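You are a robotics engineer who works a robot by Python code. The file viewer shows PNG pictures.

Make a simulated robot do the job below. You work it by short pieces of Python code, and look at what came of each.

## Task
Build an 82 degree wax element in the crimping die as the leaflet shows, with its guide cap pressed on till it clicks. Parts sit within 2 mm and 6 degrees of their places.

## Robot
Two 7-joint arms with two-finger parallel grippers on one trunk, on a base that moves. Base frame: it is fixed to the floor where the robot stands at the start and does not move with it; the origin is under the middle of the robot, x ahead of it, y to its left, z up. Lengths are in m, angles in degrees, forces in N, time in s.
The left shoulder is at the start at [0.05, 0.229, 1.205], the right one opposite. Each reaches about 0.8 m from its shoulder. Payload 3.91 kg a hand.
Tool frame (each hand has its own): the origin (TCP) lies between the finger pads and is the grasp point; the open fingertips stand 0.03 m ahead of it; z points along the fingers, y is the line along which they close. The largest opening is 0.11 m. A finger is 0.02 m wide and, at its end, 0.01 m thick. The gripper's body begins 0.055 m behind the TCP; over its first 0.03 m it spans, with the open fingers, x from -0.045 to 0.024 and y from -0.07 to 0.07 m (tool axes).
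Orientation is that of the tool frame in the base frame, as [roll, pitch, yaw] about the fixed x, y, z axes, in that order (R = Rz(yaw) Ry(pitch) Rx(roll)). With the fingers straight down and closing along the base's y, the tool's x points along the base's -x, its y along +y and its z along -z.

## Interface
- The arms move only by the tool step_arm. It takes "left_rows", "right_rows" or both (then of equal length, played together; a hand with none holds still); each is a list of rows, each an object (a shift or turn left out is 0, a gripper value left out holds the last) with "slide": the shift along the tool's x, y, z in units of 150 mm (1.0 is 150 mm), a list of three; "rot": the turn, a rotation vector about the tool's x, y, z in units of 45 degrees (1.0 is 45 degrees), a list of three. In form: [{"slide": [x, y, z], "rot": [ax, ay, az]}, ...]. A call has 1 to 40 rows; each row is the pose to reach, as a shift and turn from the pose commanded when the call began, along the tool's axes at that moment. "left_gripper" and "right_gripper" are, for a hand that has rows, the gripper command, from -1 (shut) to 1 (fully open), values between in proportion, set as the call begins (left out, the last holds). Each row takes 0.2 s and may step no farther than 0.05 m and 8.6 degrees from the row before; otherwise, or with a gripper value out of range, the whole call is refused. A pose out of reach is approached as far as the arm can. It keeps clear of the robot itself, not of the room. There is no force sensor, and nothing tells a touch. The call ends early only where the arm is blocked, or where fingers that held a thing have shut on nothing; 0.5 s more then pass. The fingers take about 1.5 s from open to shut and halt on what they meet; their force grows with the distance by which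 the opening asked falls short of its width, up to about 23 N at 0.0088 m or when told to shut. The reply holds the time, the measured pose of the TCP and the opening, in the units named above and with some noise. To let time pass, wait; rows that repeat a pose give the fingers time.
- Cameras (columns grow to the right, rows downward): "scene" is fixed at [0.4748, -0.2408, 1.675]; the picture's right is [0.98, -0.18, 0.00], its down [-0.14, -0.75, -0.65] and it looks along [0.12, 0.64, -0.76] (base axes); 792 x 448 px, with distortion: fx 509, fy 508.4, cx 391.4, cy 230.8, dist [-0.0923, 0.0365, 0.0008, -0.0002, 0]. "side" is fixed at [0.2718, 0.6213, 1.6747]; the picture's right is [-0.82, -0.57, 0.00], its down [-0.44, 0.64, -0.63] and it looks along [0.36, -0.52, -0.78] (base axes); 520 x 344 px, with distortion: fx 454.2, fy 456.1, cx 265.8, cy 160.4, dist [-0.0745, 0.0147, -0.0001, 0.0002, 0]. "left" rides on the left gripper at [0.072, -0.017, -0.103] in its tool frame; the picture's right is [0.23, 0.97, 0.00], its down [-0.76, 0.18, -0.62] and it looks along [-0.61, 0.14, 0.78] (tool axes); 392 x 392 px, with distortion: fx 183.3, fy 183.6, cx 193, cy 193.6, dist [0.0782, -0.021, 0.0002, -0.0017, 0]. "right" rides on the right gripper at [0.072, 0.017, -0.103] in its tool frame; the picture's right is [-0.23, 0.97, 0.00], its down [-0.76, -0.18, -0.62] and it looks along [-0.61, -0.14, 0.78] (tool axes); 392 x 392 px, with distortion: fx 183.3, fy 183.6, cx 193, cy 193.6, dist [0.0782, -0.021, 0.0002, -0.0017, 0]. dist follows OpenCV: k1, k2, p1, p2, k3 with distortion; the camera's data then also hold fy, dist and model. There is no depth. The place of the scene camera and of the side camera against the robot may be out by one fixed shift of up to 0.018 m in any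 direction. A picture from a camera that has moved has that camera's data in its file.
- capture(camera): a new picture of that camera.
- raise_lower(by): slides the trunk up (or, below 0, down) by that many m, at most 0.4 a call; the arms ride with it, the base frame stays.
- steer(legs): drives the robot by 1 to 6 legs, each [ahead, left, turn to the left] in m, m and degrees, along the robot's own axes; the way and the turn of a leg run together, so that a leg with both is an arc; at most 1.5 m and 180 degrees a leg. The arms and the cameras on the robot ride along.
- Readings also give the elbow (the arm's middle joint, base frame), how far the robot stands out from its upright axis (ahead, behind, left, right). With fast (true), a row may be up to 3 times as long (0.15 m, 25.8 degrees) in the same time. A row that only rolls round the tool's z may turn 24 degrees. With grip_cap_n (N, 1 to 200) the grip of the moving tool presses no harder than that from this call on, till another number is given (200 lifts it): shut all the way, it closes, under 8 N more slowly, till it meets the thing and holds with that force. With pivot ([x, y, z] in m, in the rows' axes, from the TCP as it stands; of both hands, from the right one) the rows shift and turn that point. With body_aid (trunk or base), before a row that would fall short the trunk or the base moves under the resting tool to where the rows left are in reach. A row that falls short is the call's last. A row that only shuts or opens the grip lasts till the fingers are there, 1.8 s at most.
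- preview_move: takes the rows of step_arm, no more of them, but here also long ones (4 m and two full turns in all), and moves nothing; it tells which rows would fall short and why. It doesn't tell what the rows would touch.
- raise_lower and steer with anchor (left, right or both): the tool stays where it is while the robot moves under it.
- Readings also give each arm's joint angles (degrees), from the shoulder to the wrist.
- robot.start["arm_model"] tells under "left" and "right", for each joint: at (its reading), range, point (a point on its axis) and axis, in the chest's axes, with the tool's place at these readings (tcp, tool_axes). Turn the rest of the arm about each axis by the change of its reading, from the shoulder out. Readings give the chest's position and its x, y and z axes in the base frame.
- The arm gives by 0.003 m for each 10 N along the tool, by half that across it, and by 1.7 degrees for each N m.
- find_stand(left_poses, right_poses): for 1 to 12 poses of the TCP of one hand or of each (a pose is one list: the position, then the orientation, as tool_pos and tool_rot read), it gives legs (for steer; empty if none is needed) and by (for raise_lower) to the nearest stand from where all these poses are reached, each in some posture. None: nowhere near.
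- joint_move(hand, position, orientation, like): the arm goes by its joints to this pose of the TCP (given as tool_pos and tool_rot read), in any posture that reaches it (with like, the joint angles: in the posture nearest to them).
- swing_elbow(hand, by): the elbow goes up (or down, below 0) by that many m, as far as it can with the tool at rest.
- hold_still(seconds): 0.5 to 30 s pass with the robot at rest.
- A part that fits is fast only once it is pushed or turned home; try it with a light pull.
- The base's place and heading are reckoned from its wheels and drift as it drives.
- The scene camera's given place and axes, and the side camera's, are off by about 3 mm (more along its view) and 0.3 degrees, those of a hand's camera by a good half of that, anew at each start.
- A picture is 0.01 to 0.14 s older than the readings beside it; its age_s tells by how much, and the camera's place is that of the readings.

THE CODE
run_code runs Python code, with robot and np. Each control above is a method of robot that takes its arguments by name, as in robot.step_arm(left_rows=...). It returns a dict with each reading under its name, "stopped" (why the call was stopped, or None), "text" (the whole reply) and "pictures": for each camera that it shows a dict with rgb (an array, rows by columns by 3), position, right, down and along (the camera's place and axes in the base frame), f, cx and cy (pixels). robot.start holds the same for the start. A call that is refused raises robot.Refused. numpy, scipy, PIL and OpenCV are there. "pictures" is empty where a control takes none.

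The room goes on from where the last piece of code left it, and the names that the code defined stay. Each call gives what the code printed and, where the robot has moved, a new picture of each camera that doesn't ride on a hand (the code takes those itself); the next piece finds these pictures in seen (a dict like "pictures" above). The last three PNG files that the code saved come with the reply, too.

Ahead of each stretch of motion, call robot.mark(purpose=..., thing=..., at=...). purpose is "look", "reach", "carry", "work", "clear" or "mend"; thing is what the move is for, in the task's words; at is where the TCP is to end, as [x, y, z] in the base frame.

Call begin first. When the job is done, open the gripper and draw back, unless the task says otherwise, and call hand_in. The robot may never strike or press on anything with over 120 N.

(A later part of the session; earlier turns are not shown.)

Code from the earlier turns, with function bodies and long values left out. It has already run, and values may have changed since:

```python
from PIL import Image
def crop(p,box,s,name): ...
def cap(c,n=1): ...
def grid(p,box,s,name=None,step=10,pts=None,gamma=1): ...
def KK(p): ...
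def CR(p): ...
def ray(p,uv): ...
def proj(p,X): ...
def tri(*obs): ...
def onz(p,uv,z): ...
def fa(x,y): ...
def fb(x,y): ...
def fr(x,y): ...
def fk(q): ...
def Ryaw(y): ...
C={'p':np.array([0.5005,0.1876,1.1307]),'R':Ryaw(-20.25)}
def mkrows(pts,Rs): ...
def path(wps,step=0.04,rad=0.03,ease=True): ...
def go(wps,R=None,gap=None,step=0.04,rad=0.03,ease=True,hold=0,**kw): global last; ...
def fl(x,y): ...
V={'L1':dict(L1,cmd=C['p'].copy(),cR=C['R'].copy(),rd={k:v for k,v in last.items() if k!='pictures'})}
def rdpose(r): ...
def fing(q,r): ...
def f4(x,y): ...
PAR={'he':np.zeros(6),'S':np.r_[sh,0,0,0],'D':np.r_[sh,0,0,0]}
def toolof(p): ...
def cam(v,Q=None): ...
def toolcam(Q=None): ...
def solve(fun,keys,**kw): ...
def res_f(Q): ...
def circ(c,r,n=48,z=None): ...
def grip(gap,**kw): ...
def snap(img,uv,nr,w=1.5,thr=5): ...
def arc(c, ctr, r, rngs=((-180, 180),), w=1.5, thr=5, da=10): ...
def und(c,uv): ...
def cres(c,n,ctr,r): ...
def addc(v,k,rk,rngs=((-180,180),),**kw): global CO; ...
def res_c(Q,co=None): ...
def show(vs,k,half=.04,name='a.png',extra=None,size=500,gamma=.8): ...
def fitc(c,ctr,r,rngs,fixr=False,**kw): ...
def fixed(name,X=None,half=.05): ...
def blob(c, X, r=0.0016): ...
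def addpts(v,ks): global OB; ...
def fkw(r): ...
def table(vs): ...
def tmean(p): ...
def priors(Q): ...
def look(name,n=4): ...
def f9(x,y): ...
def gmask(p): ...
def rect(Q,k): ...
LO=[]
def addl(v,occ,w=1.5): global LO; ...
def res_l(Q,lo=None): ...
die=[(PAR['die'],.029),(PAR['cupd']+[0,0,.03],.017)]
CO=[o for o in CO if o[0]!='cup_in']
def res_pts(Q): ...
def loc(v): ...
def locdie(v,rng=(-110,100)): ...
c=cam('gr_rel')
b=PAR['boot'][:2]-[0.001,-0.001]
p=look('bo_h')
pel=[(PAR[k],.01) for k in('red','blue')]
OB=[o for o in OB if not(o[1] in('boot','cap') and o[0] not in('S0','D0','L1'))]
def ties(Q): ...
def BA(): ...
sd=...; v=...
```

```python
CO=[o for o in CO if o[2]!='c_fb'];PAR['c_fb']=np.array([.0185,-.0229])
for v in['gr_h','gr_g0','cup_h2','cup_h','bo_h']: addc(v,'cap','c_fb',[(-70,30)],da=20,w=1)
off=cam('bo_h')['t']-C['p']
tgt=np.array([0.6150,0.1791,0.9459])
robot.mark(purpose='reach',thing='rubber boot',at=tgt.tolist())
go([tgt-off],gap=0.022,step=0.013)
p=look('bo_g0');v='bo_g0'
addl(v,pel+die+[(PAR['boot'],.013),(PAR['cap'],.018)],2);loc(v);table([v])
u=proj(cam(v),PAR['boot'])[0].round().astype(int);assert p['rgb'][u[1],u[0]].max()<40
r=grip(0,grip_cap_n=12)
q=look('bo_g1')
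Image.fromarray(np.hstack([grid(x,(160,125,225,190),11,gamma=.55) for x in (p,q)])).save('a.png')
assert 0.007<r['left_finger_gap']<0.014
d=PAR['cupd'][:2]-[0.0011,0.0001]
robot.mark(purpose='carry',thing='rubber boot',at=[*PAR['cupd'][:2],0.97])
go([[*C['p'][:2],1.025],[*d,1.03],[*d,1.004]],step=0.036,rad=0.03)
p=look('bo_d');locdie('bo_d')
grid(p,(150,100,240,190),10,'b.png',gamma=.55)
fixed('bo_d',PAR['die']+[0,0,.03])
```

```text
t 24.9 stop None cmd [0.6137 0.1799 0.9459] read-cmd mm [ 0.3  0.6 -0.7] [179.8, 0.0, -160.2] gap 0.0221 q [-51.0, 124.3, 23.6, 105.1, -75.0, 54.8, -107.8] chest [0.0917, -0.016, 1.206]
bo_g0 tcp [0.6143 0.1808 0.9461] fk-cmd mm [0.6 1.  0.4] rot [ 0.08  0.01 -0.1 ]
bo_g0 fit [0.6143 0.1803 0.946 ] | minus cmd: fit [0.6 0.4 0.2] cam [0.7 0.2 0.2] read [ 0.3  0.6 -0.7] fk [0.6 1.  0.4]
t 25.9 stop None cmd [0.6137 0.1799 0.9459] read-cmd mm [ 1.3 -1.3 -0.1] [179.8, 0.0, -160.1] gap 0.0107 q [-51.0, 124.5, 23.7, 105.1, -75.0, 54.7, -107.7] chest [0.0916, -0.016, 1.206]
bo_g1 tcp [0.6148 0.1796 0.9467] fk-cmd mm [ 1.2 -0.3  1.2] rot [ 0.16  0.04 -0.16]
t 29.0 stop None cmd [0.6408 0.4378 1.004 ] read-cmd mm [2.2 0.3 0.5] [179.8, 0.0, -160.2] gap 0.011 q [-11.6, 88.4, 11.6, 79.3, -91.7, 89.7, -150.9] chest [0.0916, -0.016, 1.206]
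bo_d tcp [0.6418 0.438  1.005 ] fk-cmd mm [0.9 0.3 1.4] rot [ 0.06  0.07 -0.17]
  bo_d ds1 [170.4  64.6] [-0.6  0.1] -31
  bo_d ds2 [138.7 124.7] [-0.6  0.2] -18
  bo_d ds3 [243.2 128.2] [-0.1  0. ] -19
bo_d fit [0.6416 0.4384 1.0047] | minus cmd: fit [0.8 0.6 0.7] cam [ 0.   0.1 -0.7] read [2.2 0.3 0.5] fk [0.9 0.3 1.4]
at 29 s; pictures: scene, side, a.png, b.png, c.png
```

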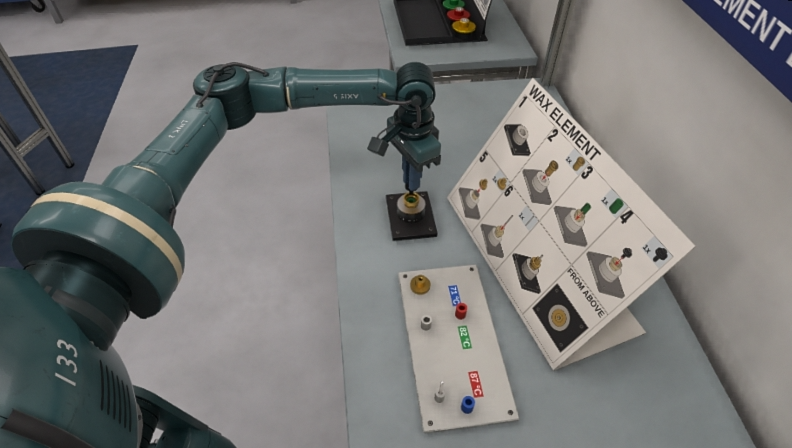

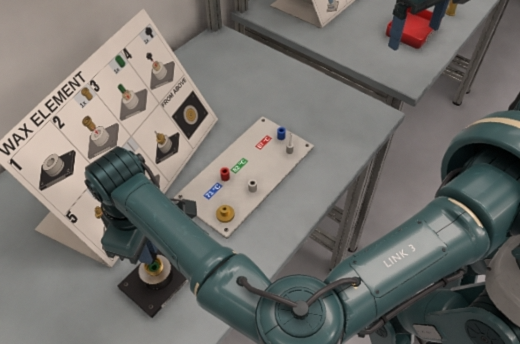

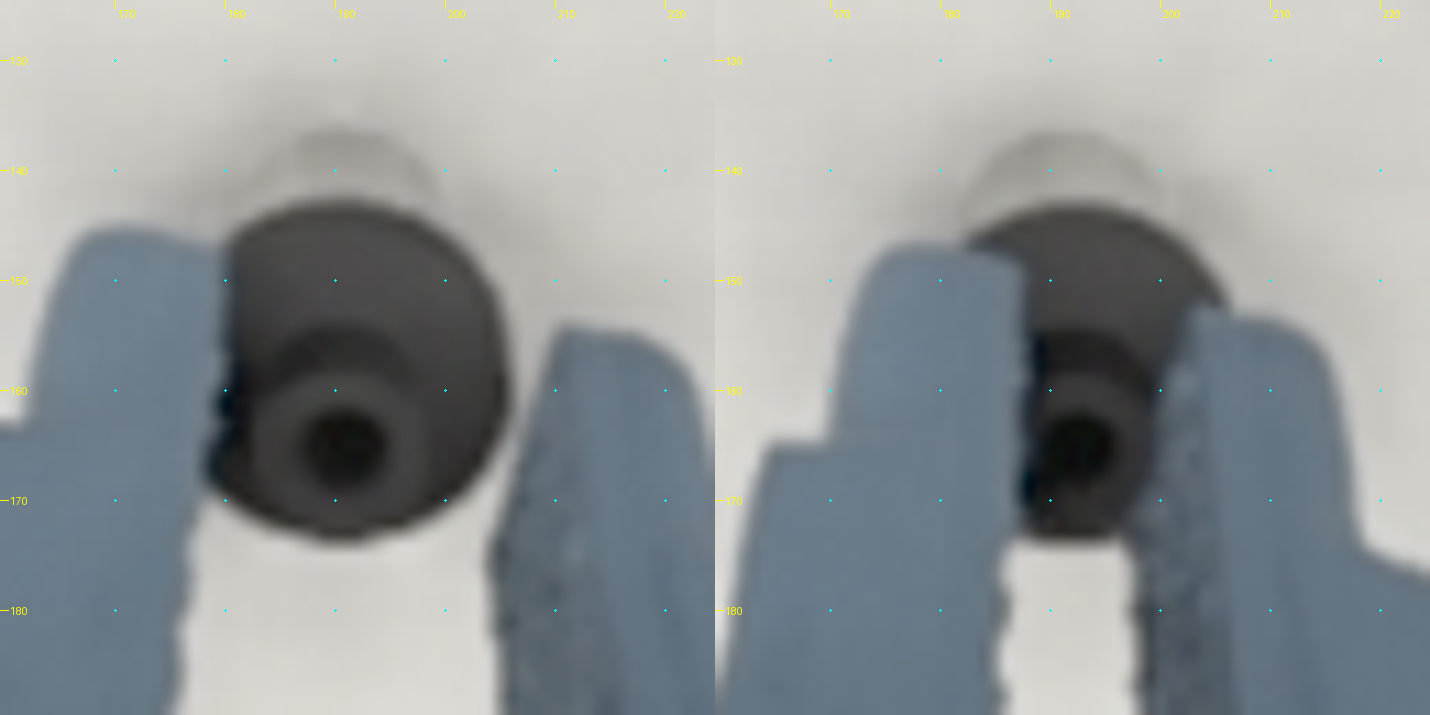

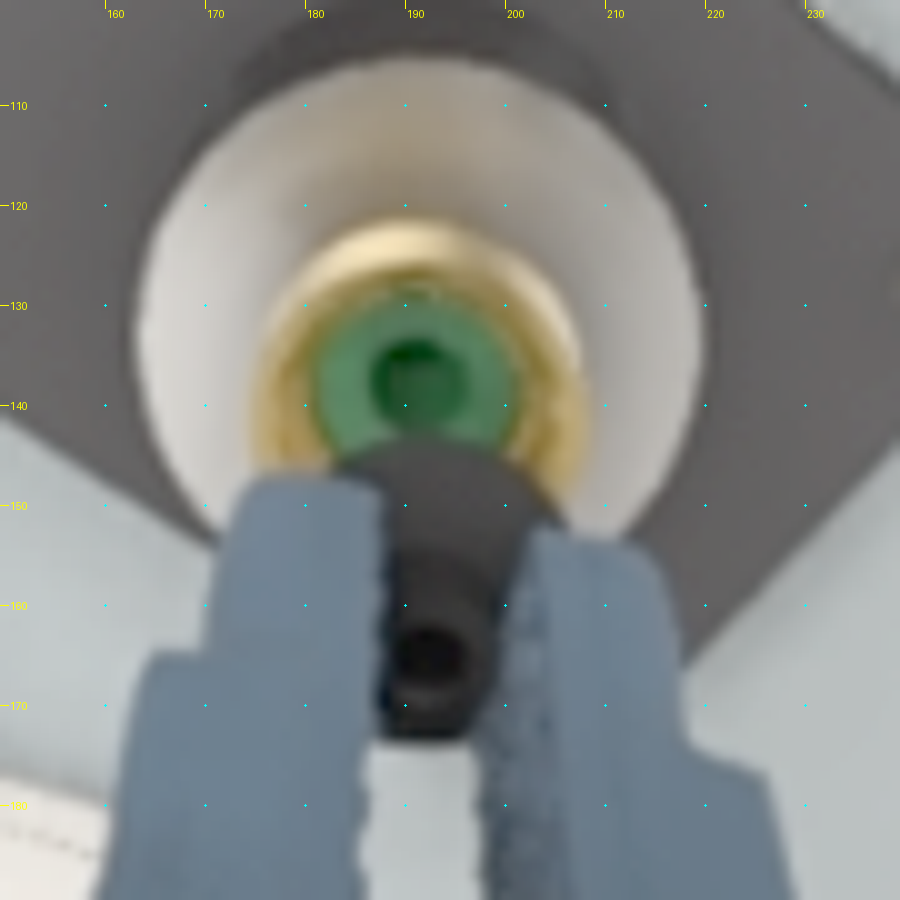

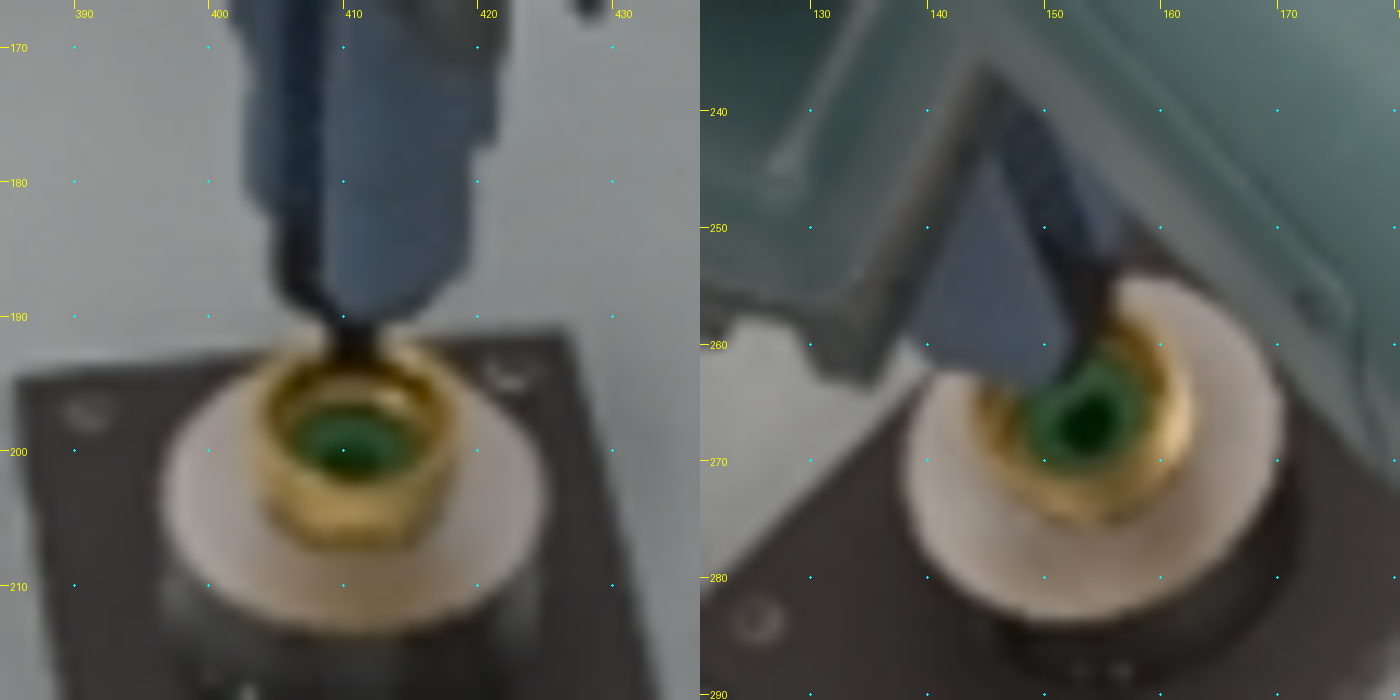

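```python
c=cam('bo_d');dz=cam('bo_g0')['t'][2]-PAR['boot'][2];zt=c['t'][2]-dz;print(dz,c['t'],PAR['cupd'])
fitc(c,np.r_[c['t'][:2],zt],PAR['b_h'][0],[(-90,90)],fixr=True,thr=1.5)
fitc(c,np.r_[c['t'][:2],zt+PAR['b_fb'][1]],PAR['b_fb'][0],[(-60,35)],fixr=True)
fitc(c,np.r_[PAR['cupd'][:2],.9308],PAR['r_pelh'][0],[(-90,90)],fixr=True,thr=3)
fitc(c,PAR['cupd'],PAR['r_cup'][0],[(-110,-80),(80,105)],fixr=True,thr=3)
fitc(c,PAR['cupd'],PAR['r_cupi'][0],[(-30,30)],fixr=True,thr=3)
```

```text
0.02029603222113574 [0.6416 0.4384 1.0047] [0.6419 0.4379 0.9418]
  circle [641.17 438.56   2.81] z 0.9844 n 16 rms 0.51
  circle [641.44 438.31  12.64] z 0.9726 n 8 rms 0.11
  circle [642.25 438.15   5.08] z 0.9308 n 19 rms 0.15
  circle [641.76 437.89  16.18] z 0.9418 n 7 rms 0.2
  circle [641.79 437.82  13.59] z 0.9418 n 1 rms 0.0
at 29 s; pictures: none, as the robot has not moved
```

```python
robot.mark(purpose='carry',thing='rubber boot',at=[0.6422,0.4381,0.969])
xy=C['p'][:2]+[0.0008,-0.0003]
go([[*xy,0.995],[*xy,0.9688]],step=0.008,rad=0.003)
p=look('bo_in');locdie('bo_in',(-90,60))
Image.fromarray(np.hstack([grid(x,(155,120,230,190),10,gamma=.55) for x in (V['bo_d'],p)])).save('a.png')
fixed('bo_in')
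```

```text
t 30.6 stop None cmd [0.6416 0.4375 0.9688] read-cmd mm [ 2.9 -0.5  1.1] [179.8, 0.0, -160.2] gap 0.011 q [-19.5, 94.0, 6.1, 78.4, -83.6, 77.6, -151.3] chest [0.0916, -0.0161, 1.206]
bo_in tcp [0.6434 0.4371 0.9697] fk-cmd mm [ 1.6 -0.5  1. ] rot [ 0.11 -0.07 -0.19]
  bo_in ds1 [168.   67.5] [-1.2  0.3] -39
  bo_in ds2 [132.  136.2] [-1.   0.4] -24
  bo_in ds3 [252.4 140.1] [-0.7  0.4] -25
bo_in fit [0.6428 0.4376 0.9693] | minus cmd: fit [1.2 0.2 0.5] cam [1.9 0.3 0.2] read [ 2.9 -0.5  1.1] fk [ 1.6 -0.5  1. ]
at 31 s; pictures: scene, side, a.png, c.png
```

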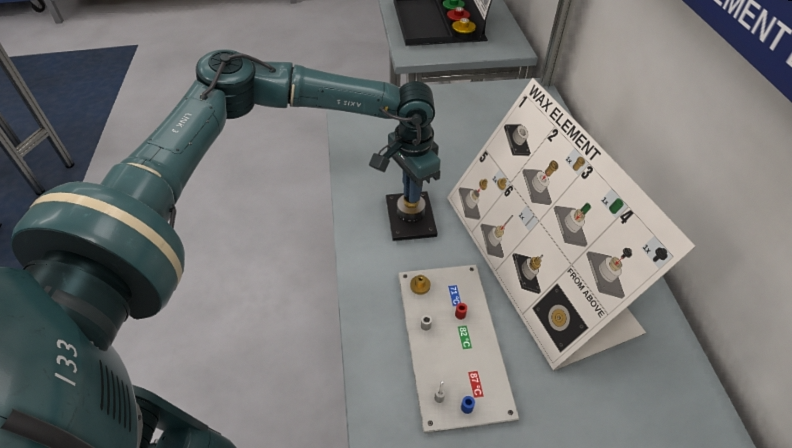

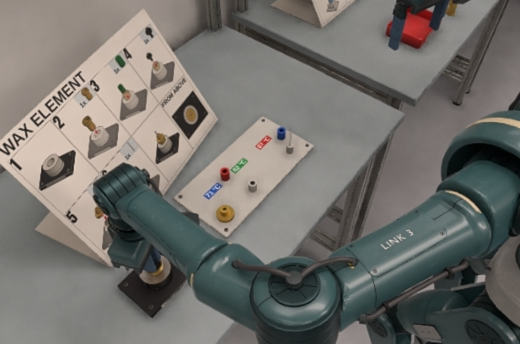

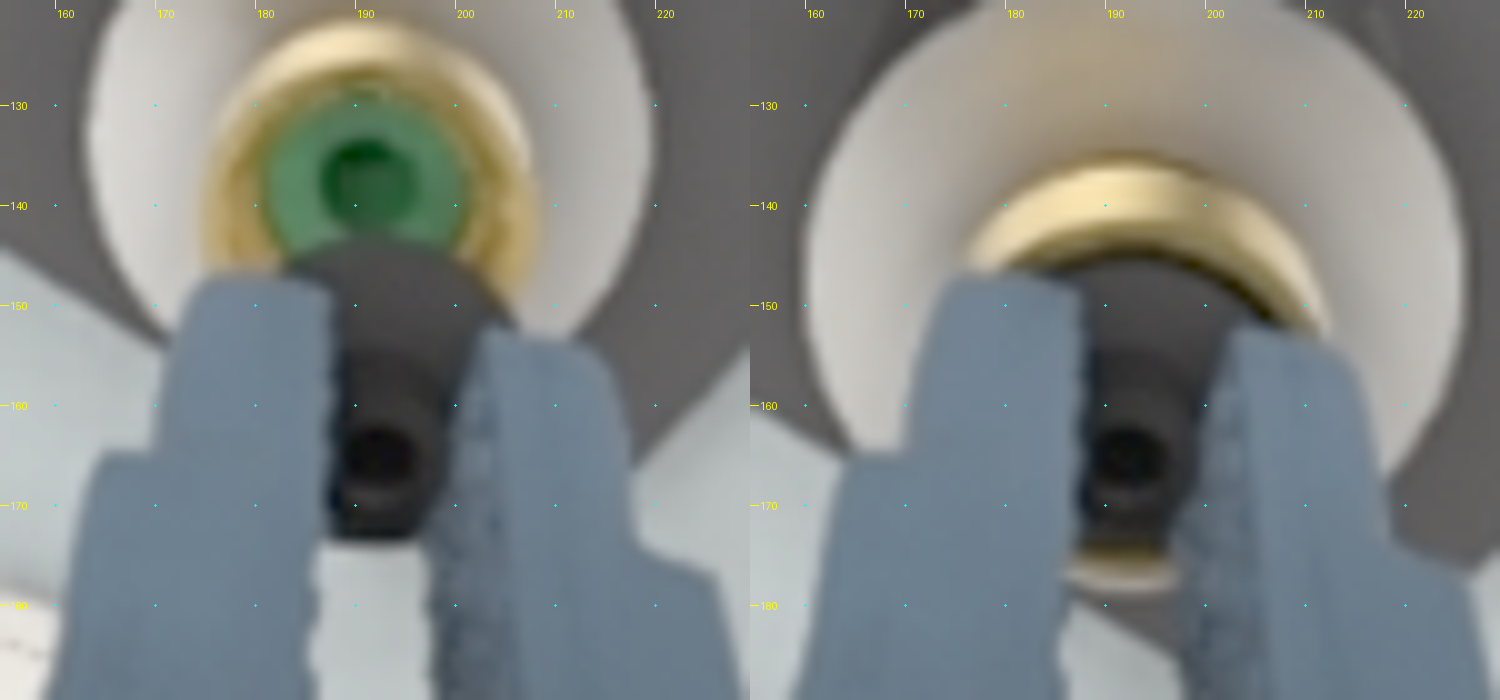

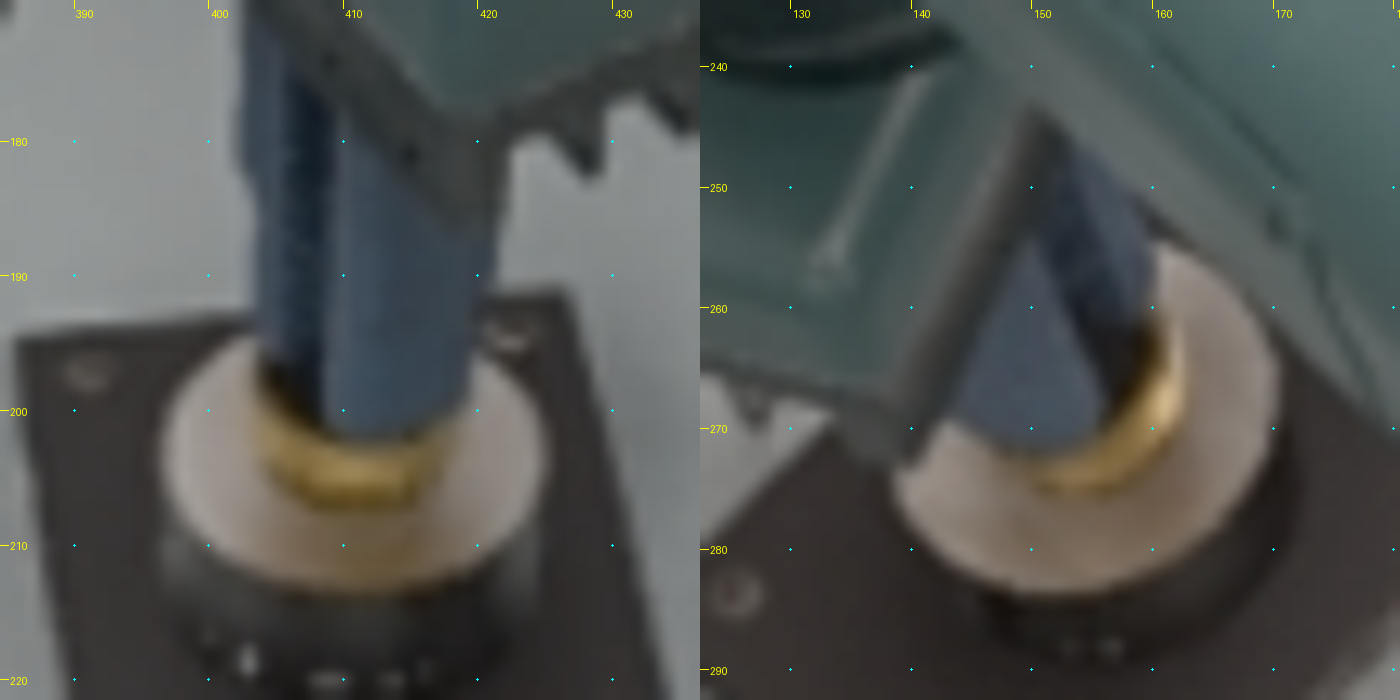

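```python
robot.mark(purpose='clear',thing='rubber boot',at=[0.6426,0.4378,0.9693])
grip(0.034)
p=look('bo_rel');locdie('bo_rel',(-90,60))
Image.fromarray(np.hstack([grid(x,(155,120,230,190),10,gamma=.5) for x in (V['bo_in'],p)])).save('a.png')
c=cam('bo_rel')
for z in(.944,.946,.948): fitc(c,np.r_[PAR['cupd'][:2],z],PAR['b_h'][0],[(-90,90)],fixr=True,thr=1.5)
fitc(c,PAR['cupd'],PAR['r_cup'][0],[(90,270)],fixr=True,thr=3)
fitc(c,PAR['cupd'],PAR['r_cupi'][0],[(-50,50)],fixr=True,thr=3)
```

```text
t 31.4 stop None cmd [0.6416 0.4375 0.9688] read-cmd mm [ 3.  -0.5  1. ] [179.8, 0.0, -160.2] gap 0.0338 q [-19.5, 94.0, 6.1, 78.4, -83.6, 77.7, -151.3] chest [0.0916, -0.016, 1.206]
bo_rel tcp [0.6432 0.4372 0.9696] fk-cmd mm [ 1.3 -0.3  0.9] rot [ 0.09 -0.08 -0.19]
  bo_rel ds1 [168.2  67.5] [-0.8  0.1] -38
  bo_rel ds2 [132.2 136.3] [-0.6  0.3] -24
  bo_rel ds3 [252.7 140.2] [-0.2  0.3] -23
bo_rel fit [0.6429 0.4375 0.9693] | minus cmd: fit [1.2 0.1 0.5] cam [1.9 0.3 0.2] read [ 3.  -0.5  1. ] fk [ 1.3 -0.3  0.9]
  circle [641.6  438.16   2.81] z 0.944 n 16 rms 0.58
  circle [643.77 438.29   2.81] z 0.946 n 19 rms 0.07
  circle [642.86 437.69   2.81] z 0.948 n 19 rms 0.07
  circle [642.8  439.02  16.18] z 0.9418 n 17 rms 0.68
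  circle [641.96 437.77  13.59] z 0.9418 n 10 rms 0.07
at 31 s; pictures: scene, side, a.png
```

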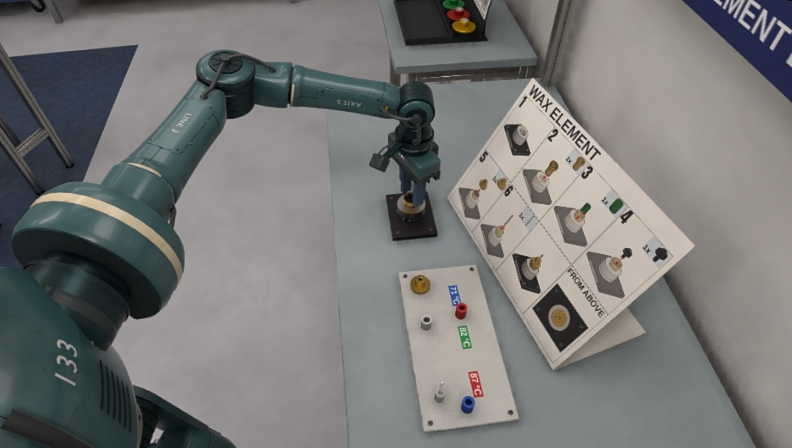

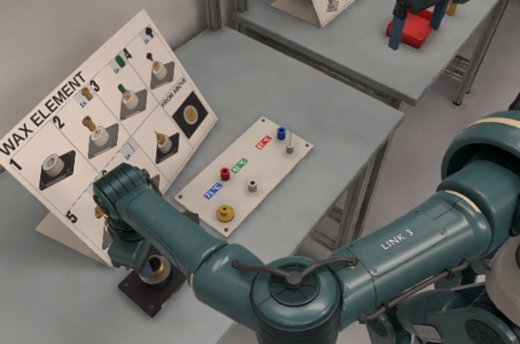

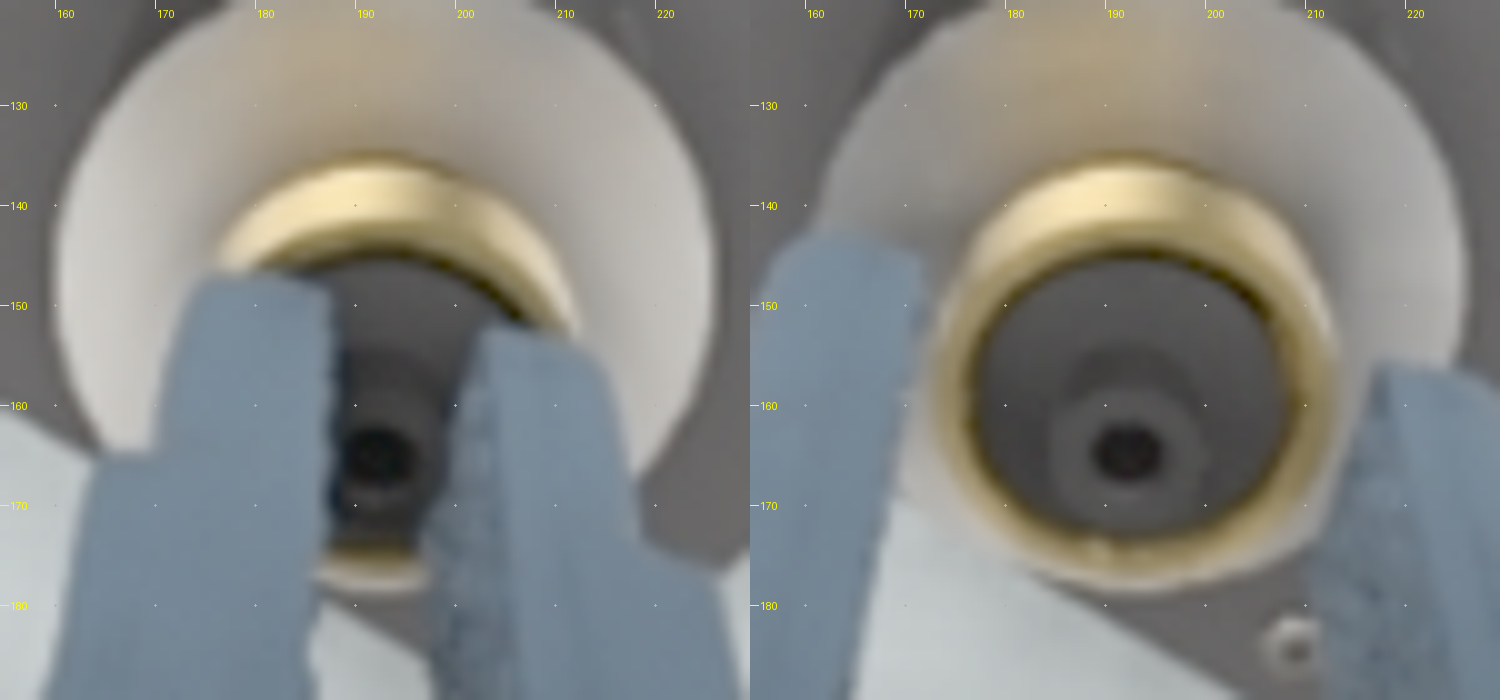

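```python
b=PAR['cap'][:2]-[0.001,-0.0004]
robot.mark(purpose='reach',thing='guide cap',at=[*PAR['cap'][:2],0.9265])
go([[*C['p'][:2],1.008],[*b,1.0],[*b,0.952]],step=0.04,rad=0.022)
p=look('ca_h');v='ca_h'
hold=[(PAR['boot']-[0,0,.012],.01)]
addpts(v,['scr_cap','ds1']);addl(v,pel+die+hold+[(PAR['cap'],.018)],2);loc(v);table([v])
addc(v,'cap','c_h',[(-90,90)],da=30);addc(v,'cap','c_k',[(-60,60)],da=20,thr=3);addc(v,'cap','c_kb',[(-60,60)],da=20,thr=3);addc(v,'cap','c_fb',[(-80,60)],da=20)
s,sd=BA()
for k in ['lab','he','die','cupd','cap','c_h','c_k','c_kb','c_ft','c_fb']: print(k,PAR[k],sd[k])
table([v])
grid(p,(0,0,392,260),4,'a.png',step=20,pts=np.vstack([o[4] for o in LO+CO if o[0]==v]))
fixed('bo_done',half=.035)
```

```text
t 33.8 stop None cmd [0.6218 0.2622 0.952 ] read-cmd mm [ 2.2 -0.6 -0.7] [179.9, 0.1, -160.1] gap 0.0338 q [-42.1, 112.3, 17.1, 101.3, -77.5, 61.0, -120.4] chest [0.0918, -0.0153, 1.205]
ca_h tcp [0.6233 0.262  0.9514] fk-cmd mm [ 1.5 -0.2 -0.4] rot [ 0.11 -0.02 -0.22]
  ca_h scr_cap [230.4 140.2] [-0.1  1.5] -35
  ca_h ds1 [301.9 195.9] [0.4 1.2] -21
ca_h fit [0.6231 0.2615 0.9512] | minus cmd: fit [ 1.3 -0.8 -0.8] cam [ 1.2 -0.4 -2.1] read [ 2.2 -0.6 -0.7] fk [ 1.5 -0.2 -0.4]
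lab [ 0.6748  0.1454  0.8919 -0.0603  0.0079  0.0219  0.0851] [0.0005 0.0003 0.0006 0.001  0.0001 0.0001 0.0001]
he [-0.0029  0.0009 -0.     -0.0044  0.0008 -0.0019] [0.0004 0.0003 0.0005 0.001  0.0011 0.0009]
die [0.6423 0.4382 0.925 ] [0.0005 0.0004 0.0007]
cupd [0.642  0.4377 0.942 ] [0.0005 0.0004 0.0006]
cap [0.6227 0.2619 0.9148] [0.0004 0.0003 0.0006]
c_h [0.0038] [0.0001]
c_k [0.0095] [0.0001]
c_kb [ 0.0095 -0.0149] [0.0001 0.0002]
c_ft [ 0.0184 -0.0149] [0.0001 0.0002]
c_fb [ 0.0184 -0.0229] [0.0001 0.0003]
ca_h fit [0.6232 0.2615 0.9513] | minus cmd: fit [ 1.5 -0.7 -0.7] cam [ 1.2 -0.4 -2.1] read [ 2.2 -0.6 -0.7] fk [ 1.5 -0.2 -0.4]
at 34 s; pictures: scene, side, a.png, c.png
```

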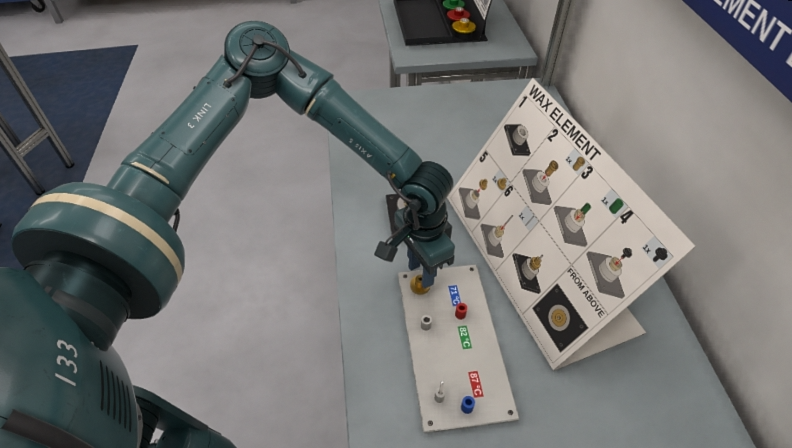

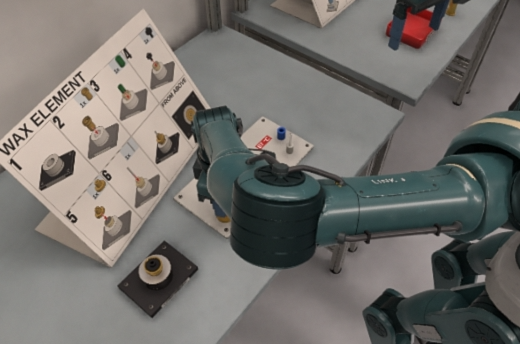

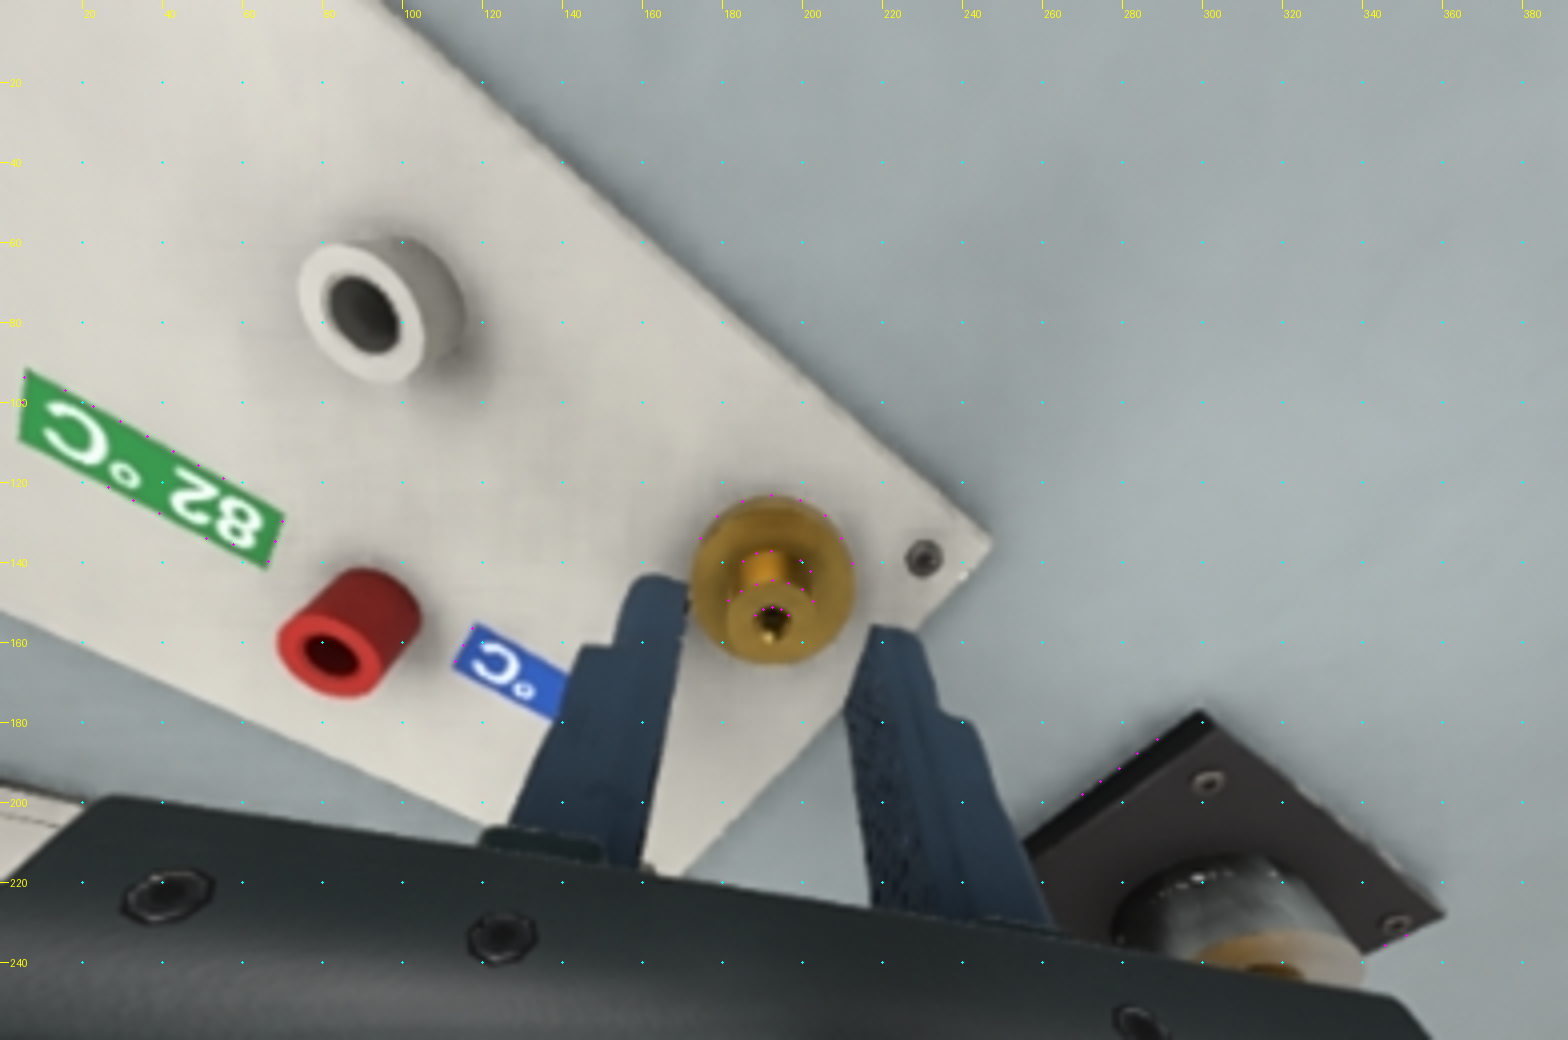

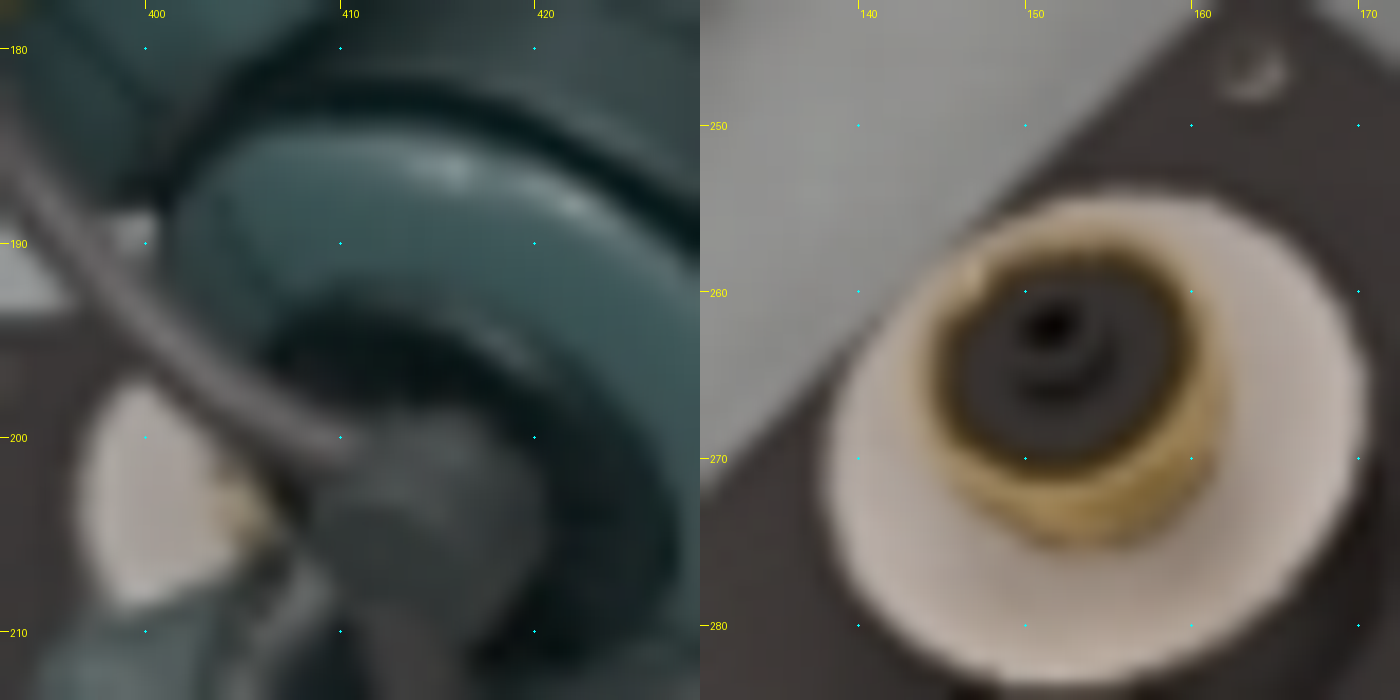

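```python
off=cam('ca_h')['t']-C['p']
tgt=np.array([0.6229,0.2617,0.9266])
robot.mark(purpose='reach',thing='guide cap',at=tgt.tolist())
go([tgt-off],step=0.015)
p=look('ca_g0');v='ca_g0'
addl(v,pel+die+hold+[(PAR['cap'],.018)],2);loc(v);addc(v,'cap','c_fb',[(-60,50)],da=20);addc(v,'red','r_pel',[(100,260)],da=20);addc(v,'red','r_pelb',[(-60,60)],da=20);addpts(v,['scr_cap','ds1']);loc(v);table([v])
u=proj(cam(v),PAR['cap']+[.007,0,0])[0].round().astype(int);col=p['rgb'][u[1],u[0]].astype(int);assert col[0]>col[2]+30
r=grip(0,grip_cap_n=200)
q=look('ca_g1')
Image.fromarray(np.hstack([grid(x,(155,120,230,190),10,gamma=.8) for x in (p,q)])).save('a.png')
assert 0.015<r['left_finger_gap']<0.021
d=PAR['cupd'][:2]-[0.0011,0.0003]
robot.mark(purpose='carry',thing='guide cap',at=[*PAR['cupd'][:2],0.977])
go([[*C['p'][:2],1.01],[*d,1.018],[*d,0.991]],step=0.04,rad=0.028)
p=look('ca_d');locdie('ca_d',(-90,80))
grid(p,(150,100,240,190),10,'b.png',gamma=.8)
fixed('ca_d',PAR['die']+[0,0,.03])
```

```text
t 34.8 stop None cmd [0.6214 0.2624 0.9273] read-cmd mm [ 1.3  0.6 -1.2] [179.8, 0.0, -160.2] gap 0.0338 q [-47.1, 113.4, 17.5, 100.3, -78.0, 56.7, -120.1] chest [0.092, -0.0153, 1.205]
ca_g0 tcp [0.6225 0.2627 0.9265] fk-cmd mm [ 1.1  0.3 -0.5] rot [ 0.14 -0.03 -0.25]
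  ca_g0 scr_cap [234.4 153.3] [0.1 1. ] -41
  ca_g0 ds1 [312.9 212.1] [0.3 0.6] -26
ca_g0 fit [0.6221 0.262  0.9266] | minus cmd: fit [ 0.7 -0.4 -0.7] cam [ 0.7 -0.3 -1.9] read [ 1.3  0.6 -1.2] fk [ 1.1  0.3 -0.5]
t 35.6 stop None cmd [0.6214 0.2624 0.9273] read-cmd mm [ 1.4  0.5 -1.1] [179.8, 0.0, -160.2] gap 0.0185 q [-47.1, 113.4, 17.5, 100.3, -78.0, 56.7, -120.1] chest [0.0919, -0.0153, 1.205]
ca_g1 tcp [0.6225 0.2627 0.9266] fk-cmd mm [ 1.   0.3 -0.5] rot [ 0.15 -0.04 -0.26]
t 37.8 stop None cmd [0.6409 0.4374 0.991 ] read-cmd mm [ 1.8 -0.1 -0.3] [179.8, 0.0, -160.2] gap 0.0185 q [-10.1, 88.5, 7.5, 79.2, -91.2, 87.3, -150.9] chest [0.0918, -0.0155, 1.205]
ca_d tcp [0.6416 0.4383 0.9907] fk-cmd mm [ 0.5  1.3 -0.2] rot [ 0.23  0.07 -0.31]
  ca_d ds1 [169.   66.4] [0.6 0.4] -32
  ca_d ds2 [136.1 129.3] [0.6 0. ] -19
  ca_d ds3 [245.7 132.8] [0.2 0.1] -22
ca_d fit [0.6416 0.4379 0.9914] | minus cmd: fit [0.7 0.5 0.4] cam [ 0.8 -0.  -1. ] read [ 1.8 -0.1 -0.3] fk [ 0.5  1.3 -0.2]
at 38 s; pictures: scene, side, a.png, b.png, c.png
```

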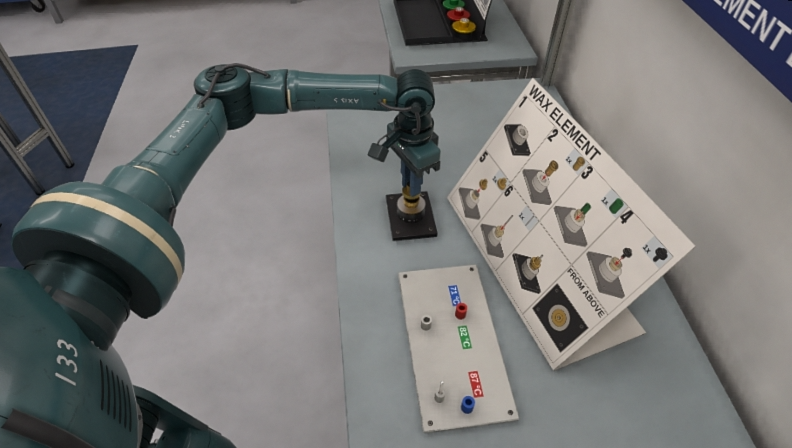

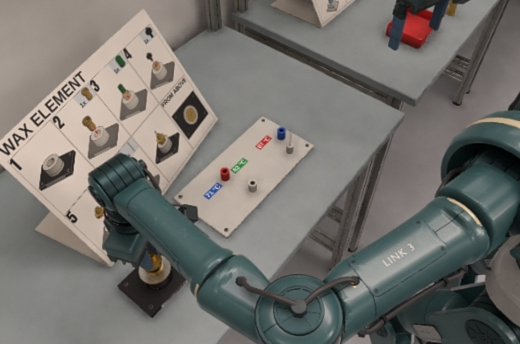

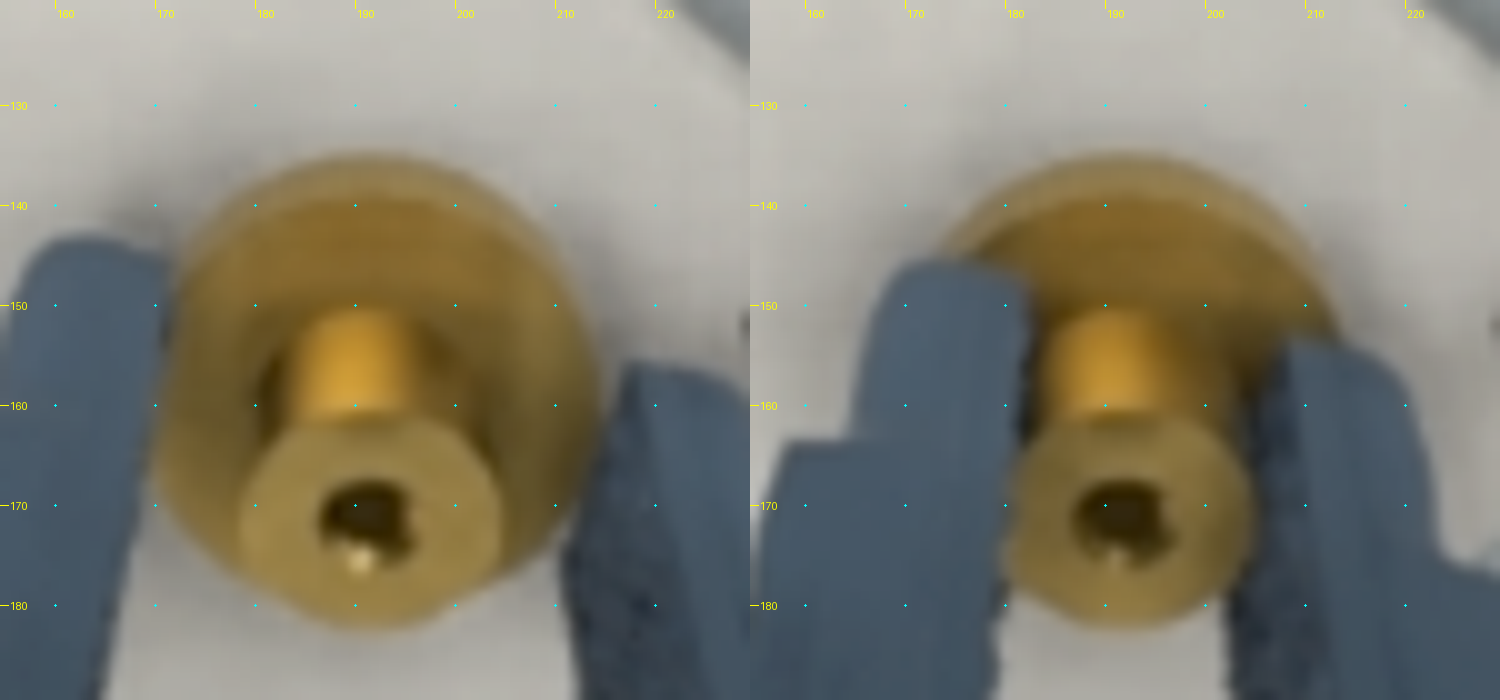

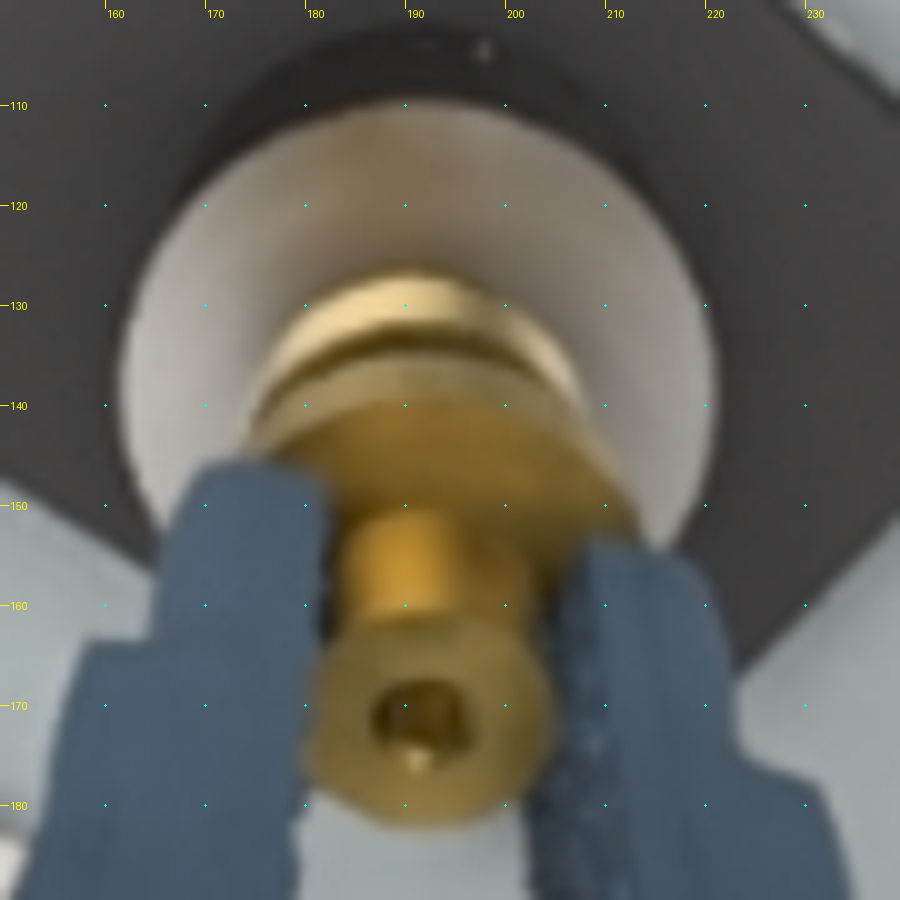

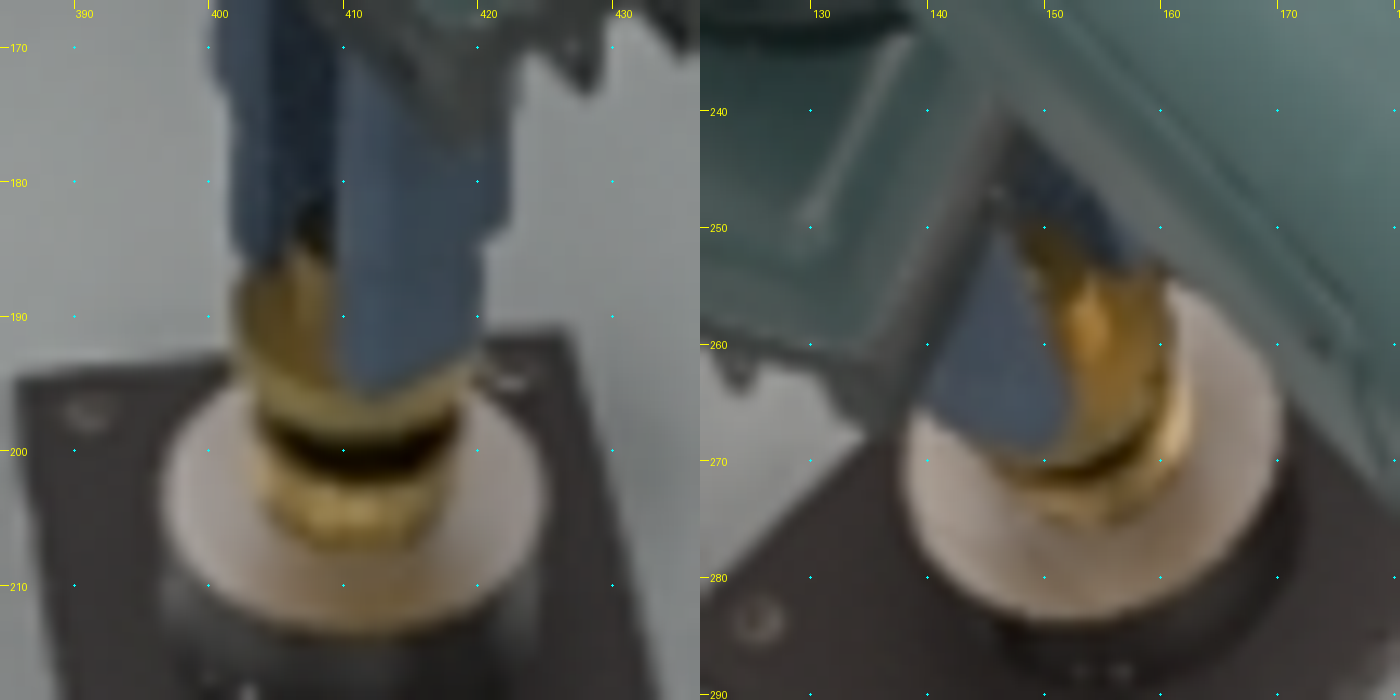

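```python
c=cam('ca_d');dzc=cam('ca_g0')['t'][2]-PAR['cap'][2];zt=c['t'][2]-dzc;print(dzc,c['t'],PAR['cupd'],PAR['die'])
def capfit(c,zt,xy):
    fitc(c,np.r_[xy,zt],PAR['c_h'][0],[(-60,90)],fixr=True,thr=3)
    fitc(c,np.r_[xy,zt],PAR['c_k'][0],[(-10,30),(155,215)],fixr=True,thr=3)
    fitc(c,np.r_[xy,zt+PAR['c_ft'][1]],PAR['c_ft'][0],[(-60,40)],fixr=True,thr=3)
    fitc(c,np.r_[xy,zt+PAR['c_fb'][1]],PAR['c_fb'][0],[(-40,40)],fixr=True,thr=3,w=1)
capfit(c,zt,c['t'][:2]+[.0006,.0002])
g=cam('ca_g0');print('tool frame',g['R'].T@(PAR['cap']-g['t']))
```

```text
0.011774526021962939 [0.6416 0.4379 0.9914] [0.642  0.4377 0.942 ] [0.6423 0.4382 0.925 ]
  circle [641.87 437.95   3.76] z 0.9796 n 16 rms 0.18
  circle [642.   438.09   9.5 ] z 0.9796 n 12 rms 0.38
  circle [641.79 438.21  18.42] z 0.9647 n 11 rms 0.16
  circle [641.88 438.03  18.41] z 0.9567 n 7 rms 0.04
tool frame [-0.0005 -0.0003  0.0118]
at 38 s; pictures: none, as the robot has not moved
```

```python
robot.mark(purpose='work',thing='guide cap',at=[0.6418,0.4377,0.971])
xy=C['p'][:2]+[0.0001,-0.0001]
go([[*xy,0.9685]],step=0.006)
p=look('ca_in');locdie('ca_in',(-90,60))
c=cam('ca_in');capfit(c,c['t'][2]-dzc,c['t'][:2]+[.0003,.0002])
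Image.fromarray(np.hstack([grid(x,(155,115,230,190),10,gamma=.8) for x in (V['ca_d'],p)])).save('a.png')
fixed('ca_in')
```

```text
t 39.2 stop None cmd [0.641  0.4373 0.9685] read-cmd mm [ 1.8 -0.5  4.5] [179.8, 0.1, -160.2] gap 0.0185 q [-19.8, 92.5, 8.7, 78.6, -85.7, 79.7, -151.1] chest [0.0918, -0.0163, 1.2053]
ca_in tcp [0.6426 0.4373 0.9722] fk-cmd mm [1.7 0.1 3.6] rot [ 0.32 -0.11 -0.22]
  ca_in ds1 [168.   68.4] [-0.1  0.8] -38
  ca_in ds2 [132.6 135.6] [0.1 0.2] -23
  ca_in ds3 [250.9 139.2] [-0.4  0.1] -22
ca_in fit [0.642  0.4372 0.9732] | minus cmd: fit [ 1.  -0.1  4.7] cam [0.6 0.2 3.4] read [ 1.8 -0.5  4.5] fk [1.7 0.1 3.6]
  circle [642.63 437.42   3.76] z 0.9614 n 16 rms 0.26
  circle [642.46 437.47   9.5 ] z 0.9614 n 11 rms 0.2
  circle [642.34 437.48  18.42] z 0.9465 n 11 rms 0.16
  circle [642.34 437.37  18.41] z 0.9385 n 9 rms 0.11
at 39 s; pictures: scene, side, a.png, c.png
```

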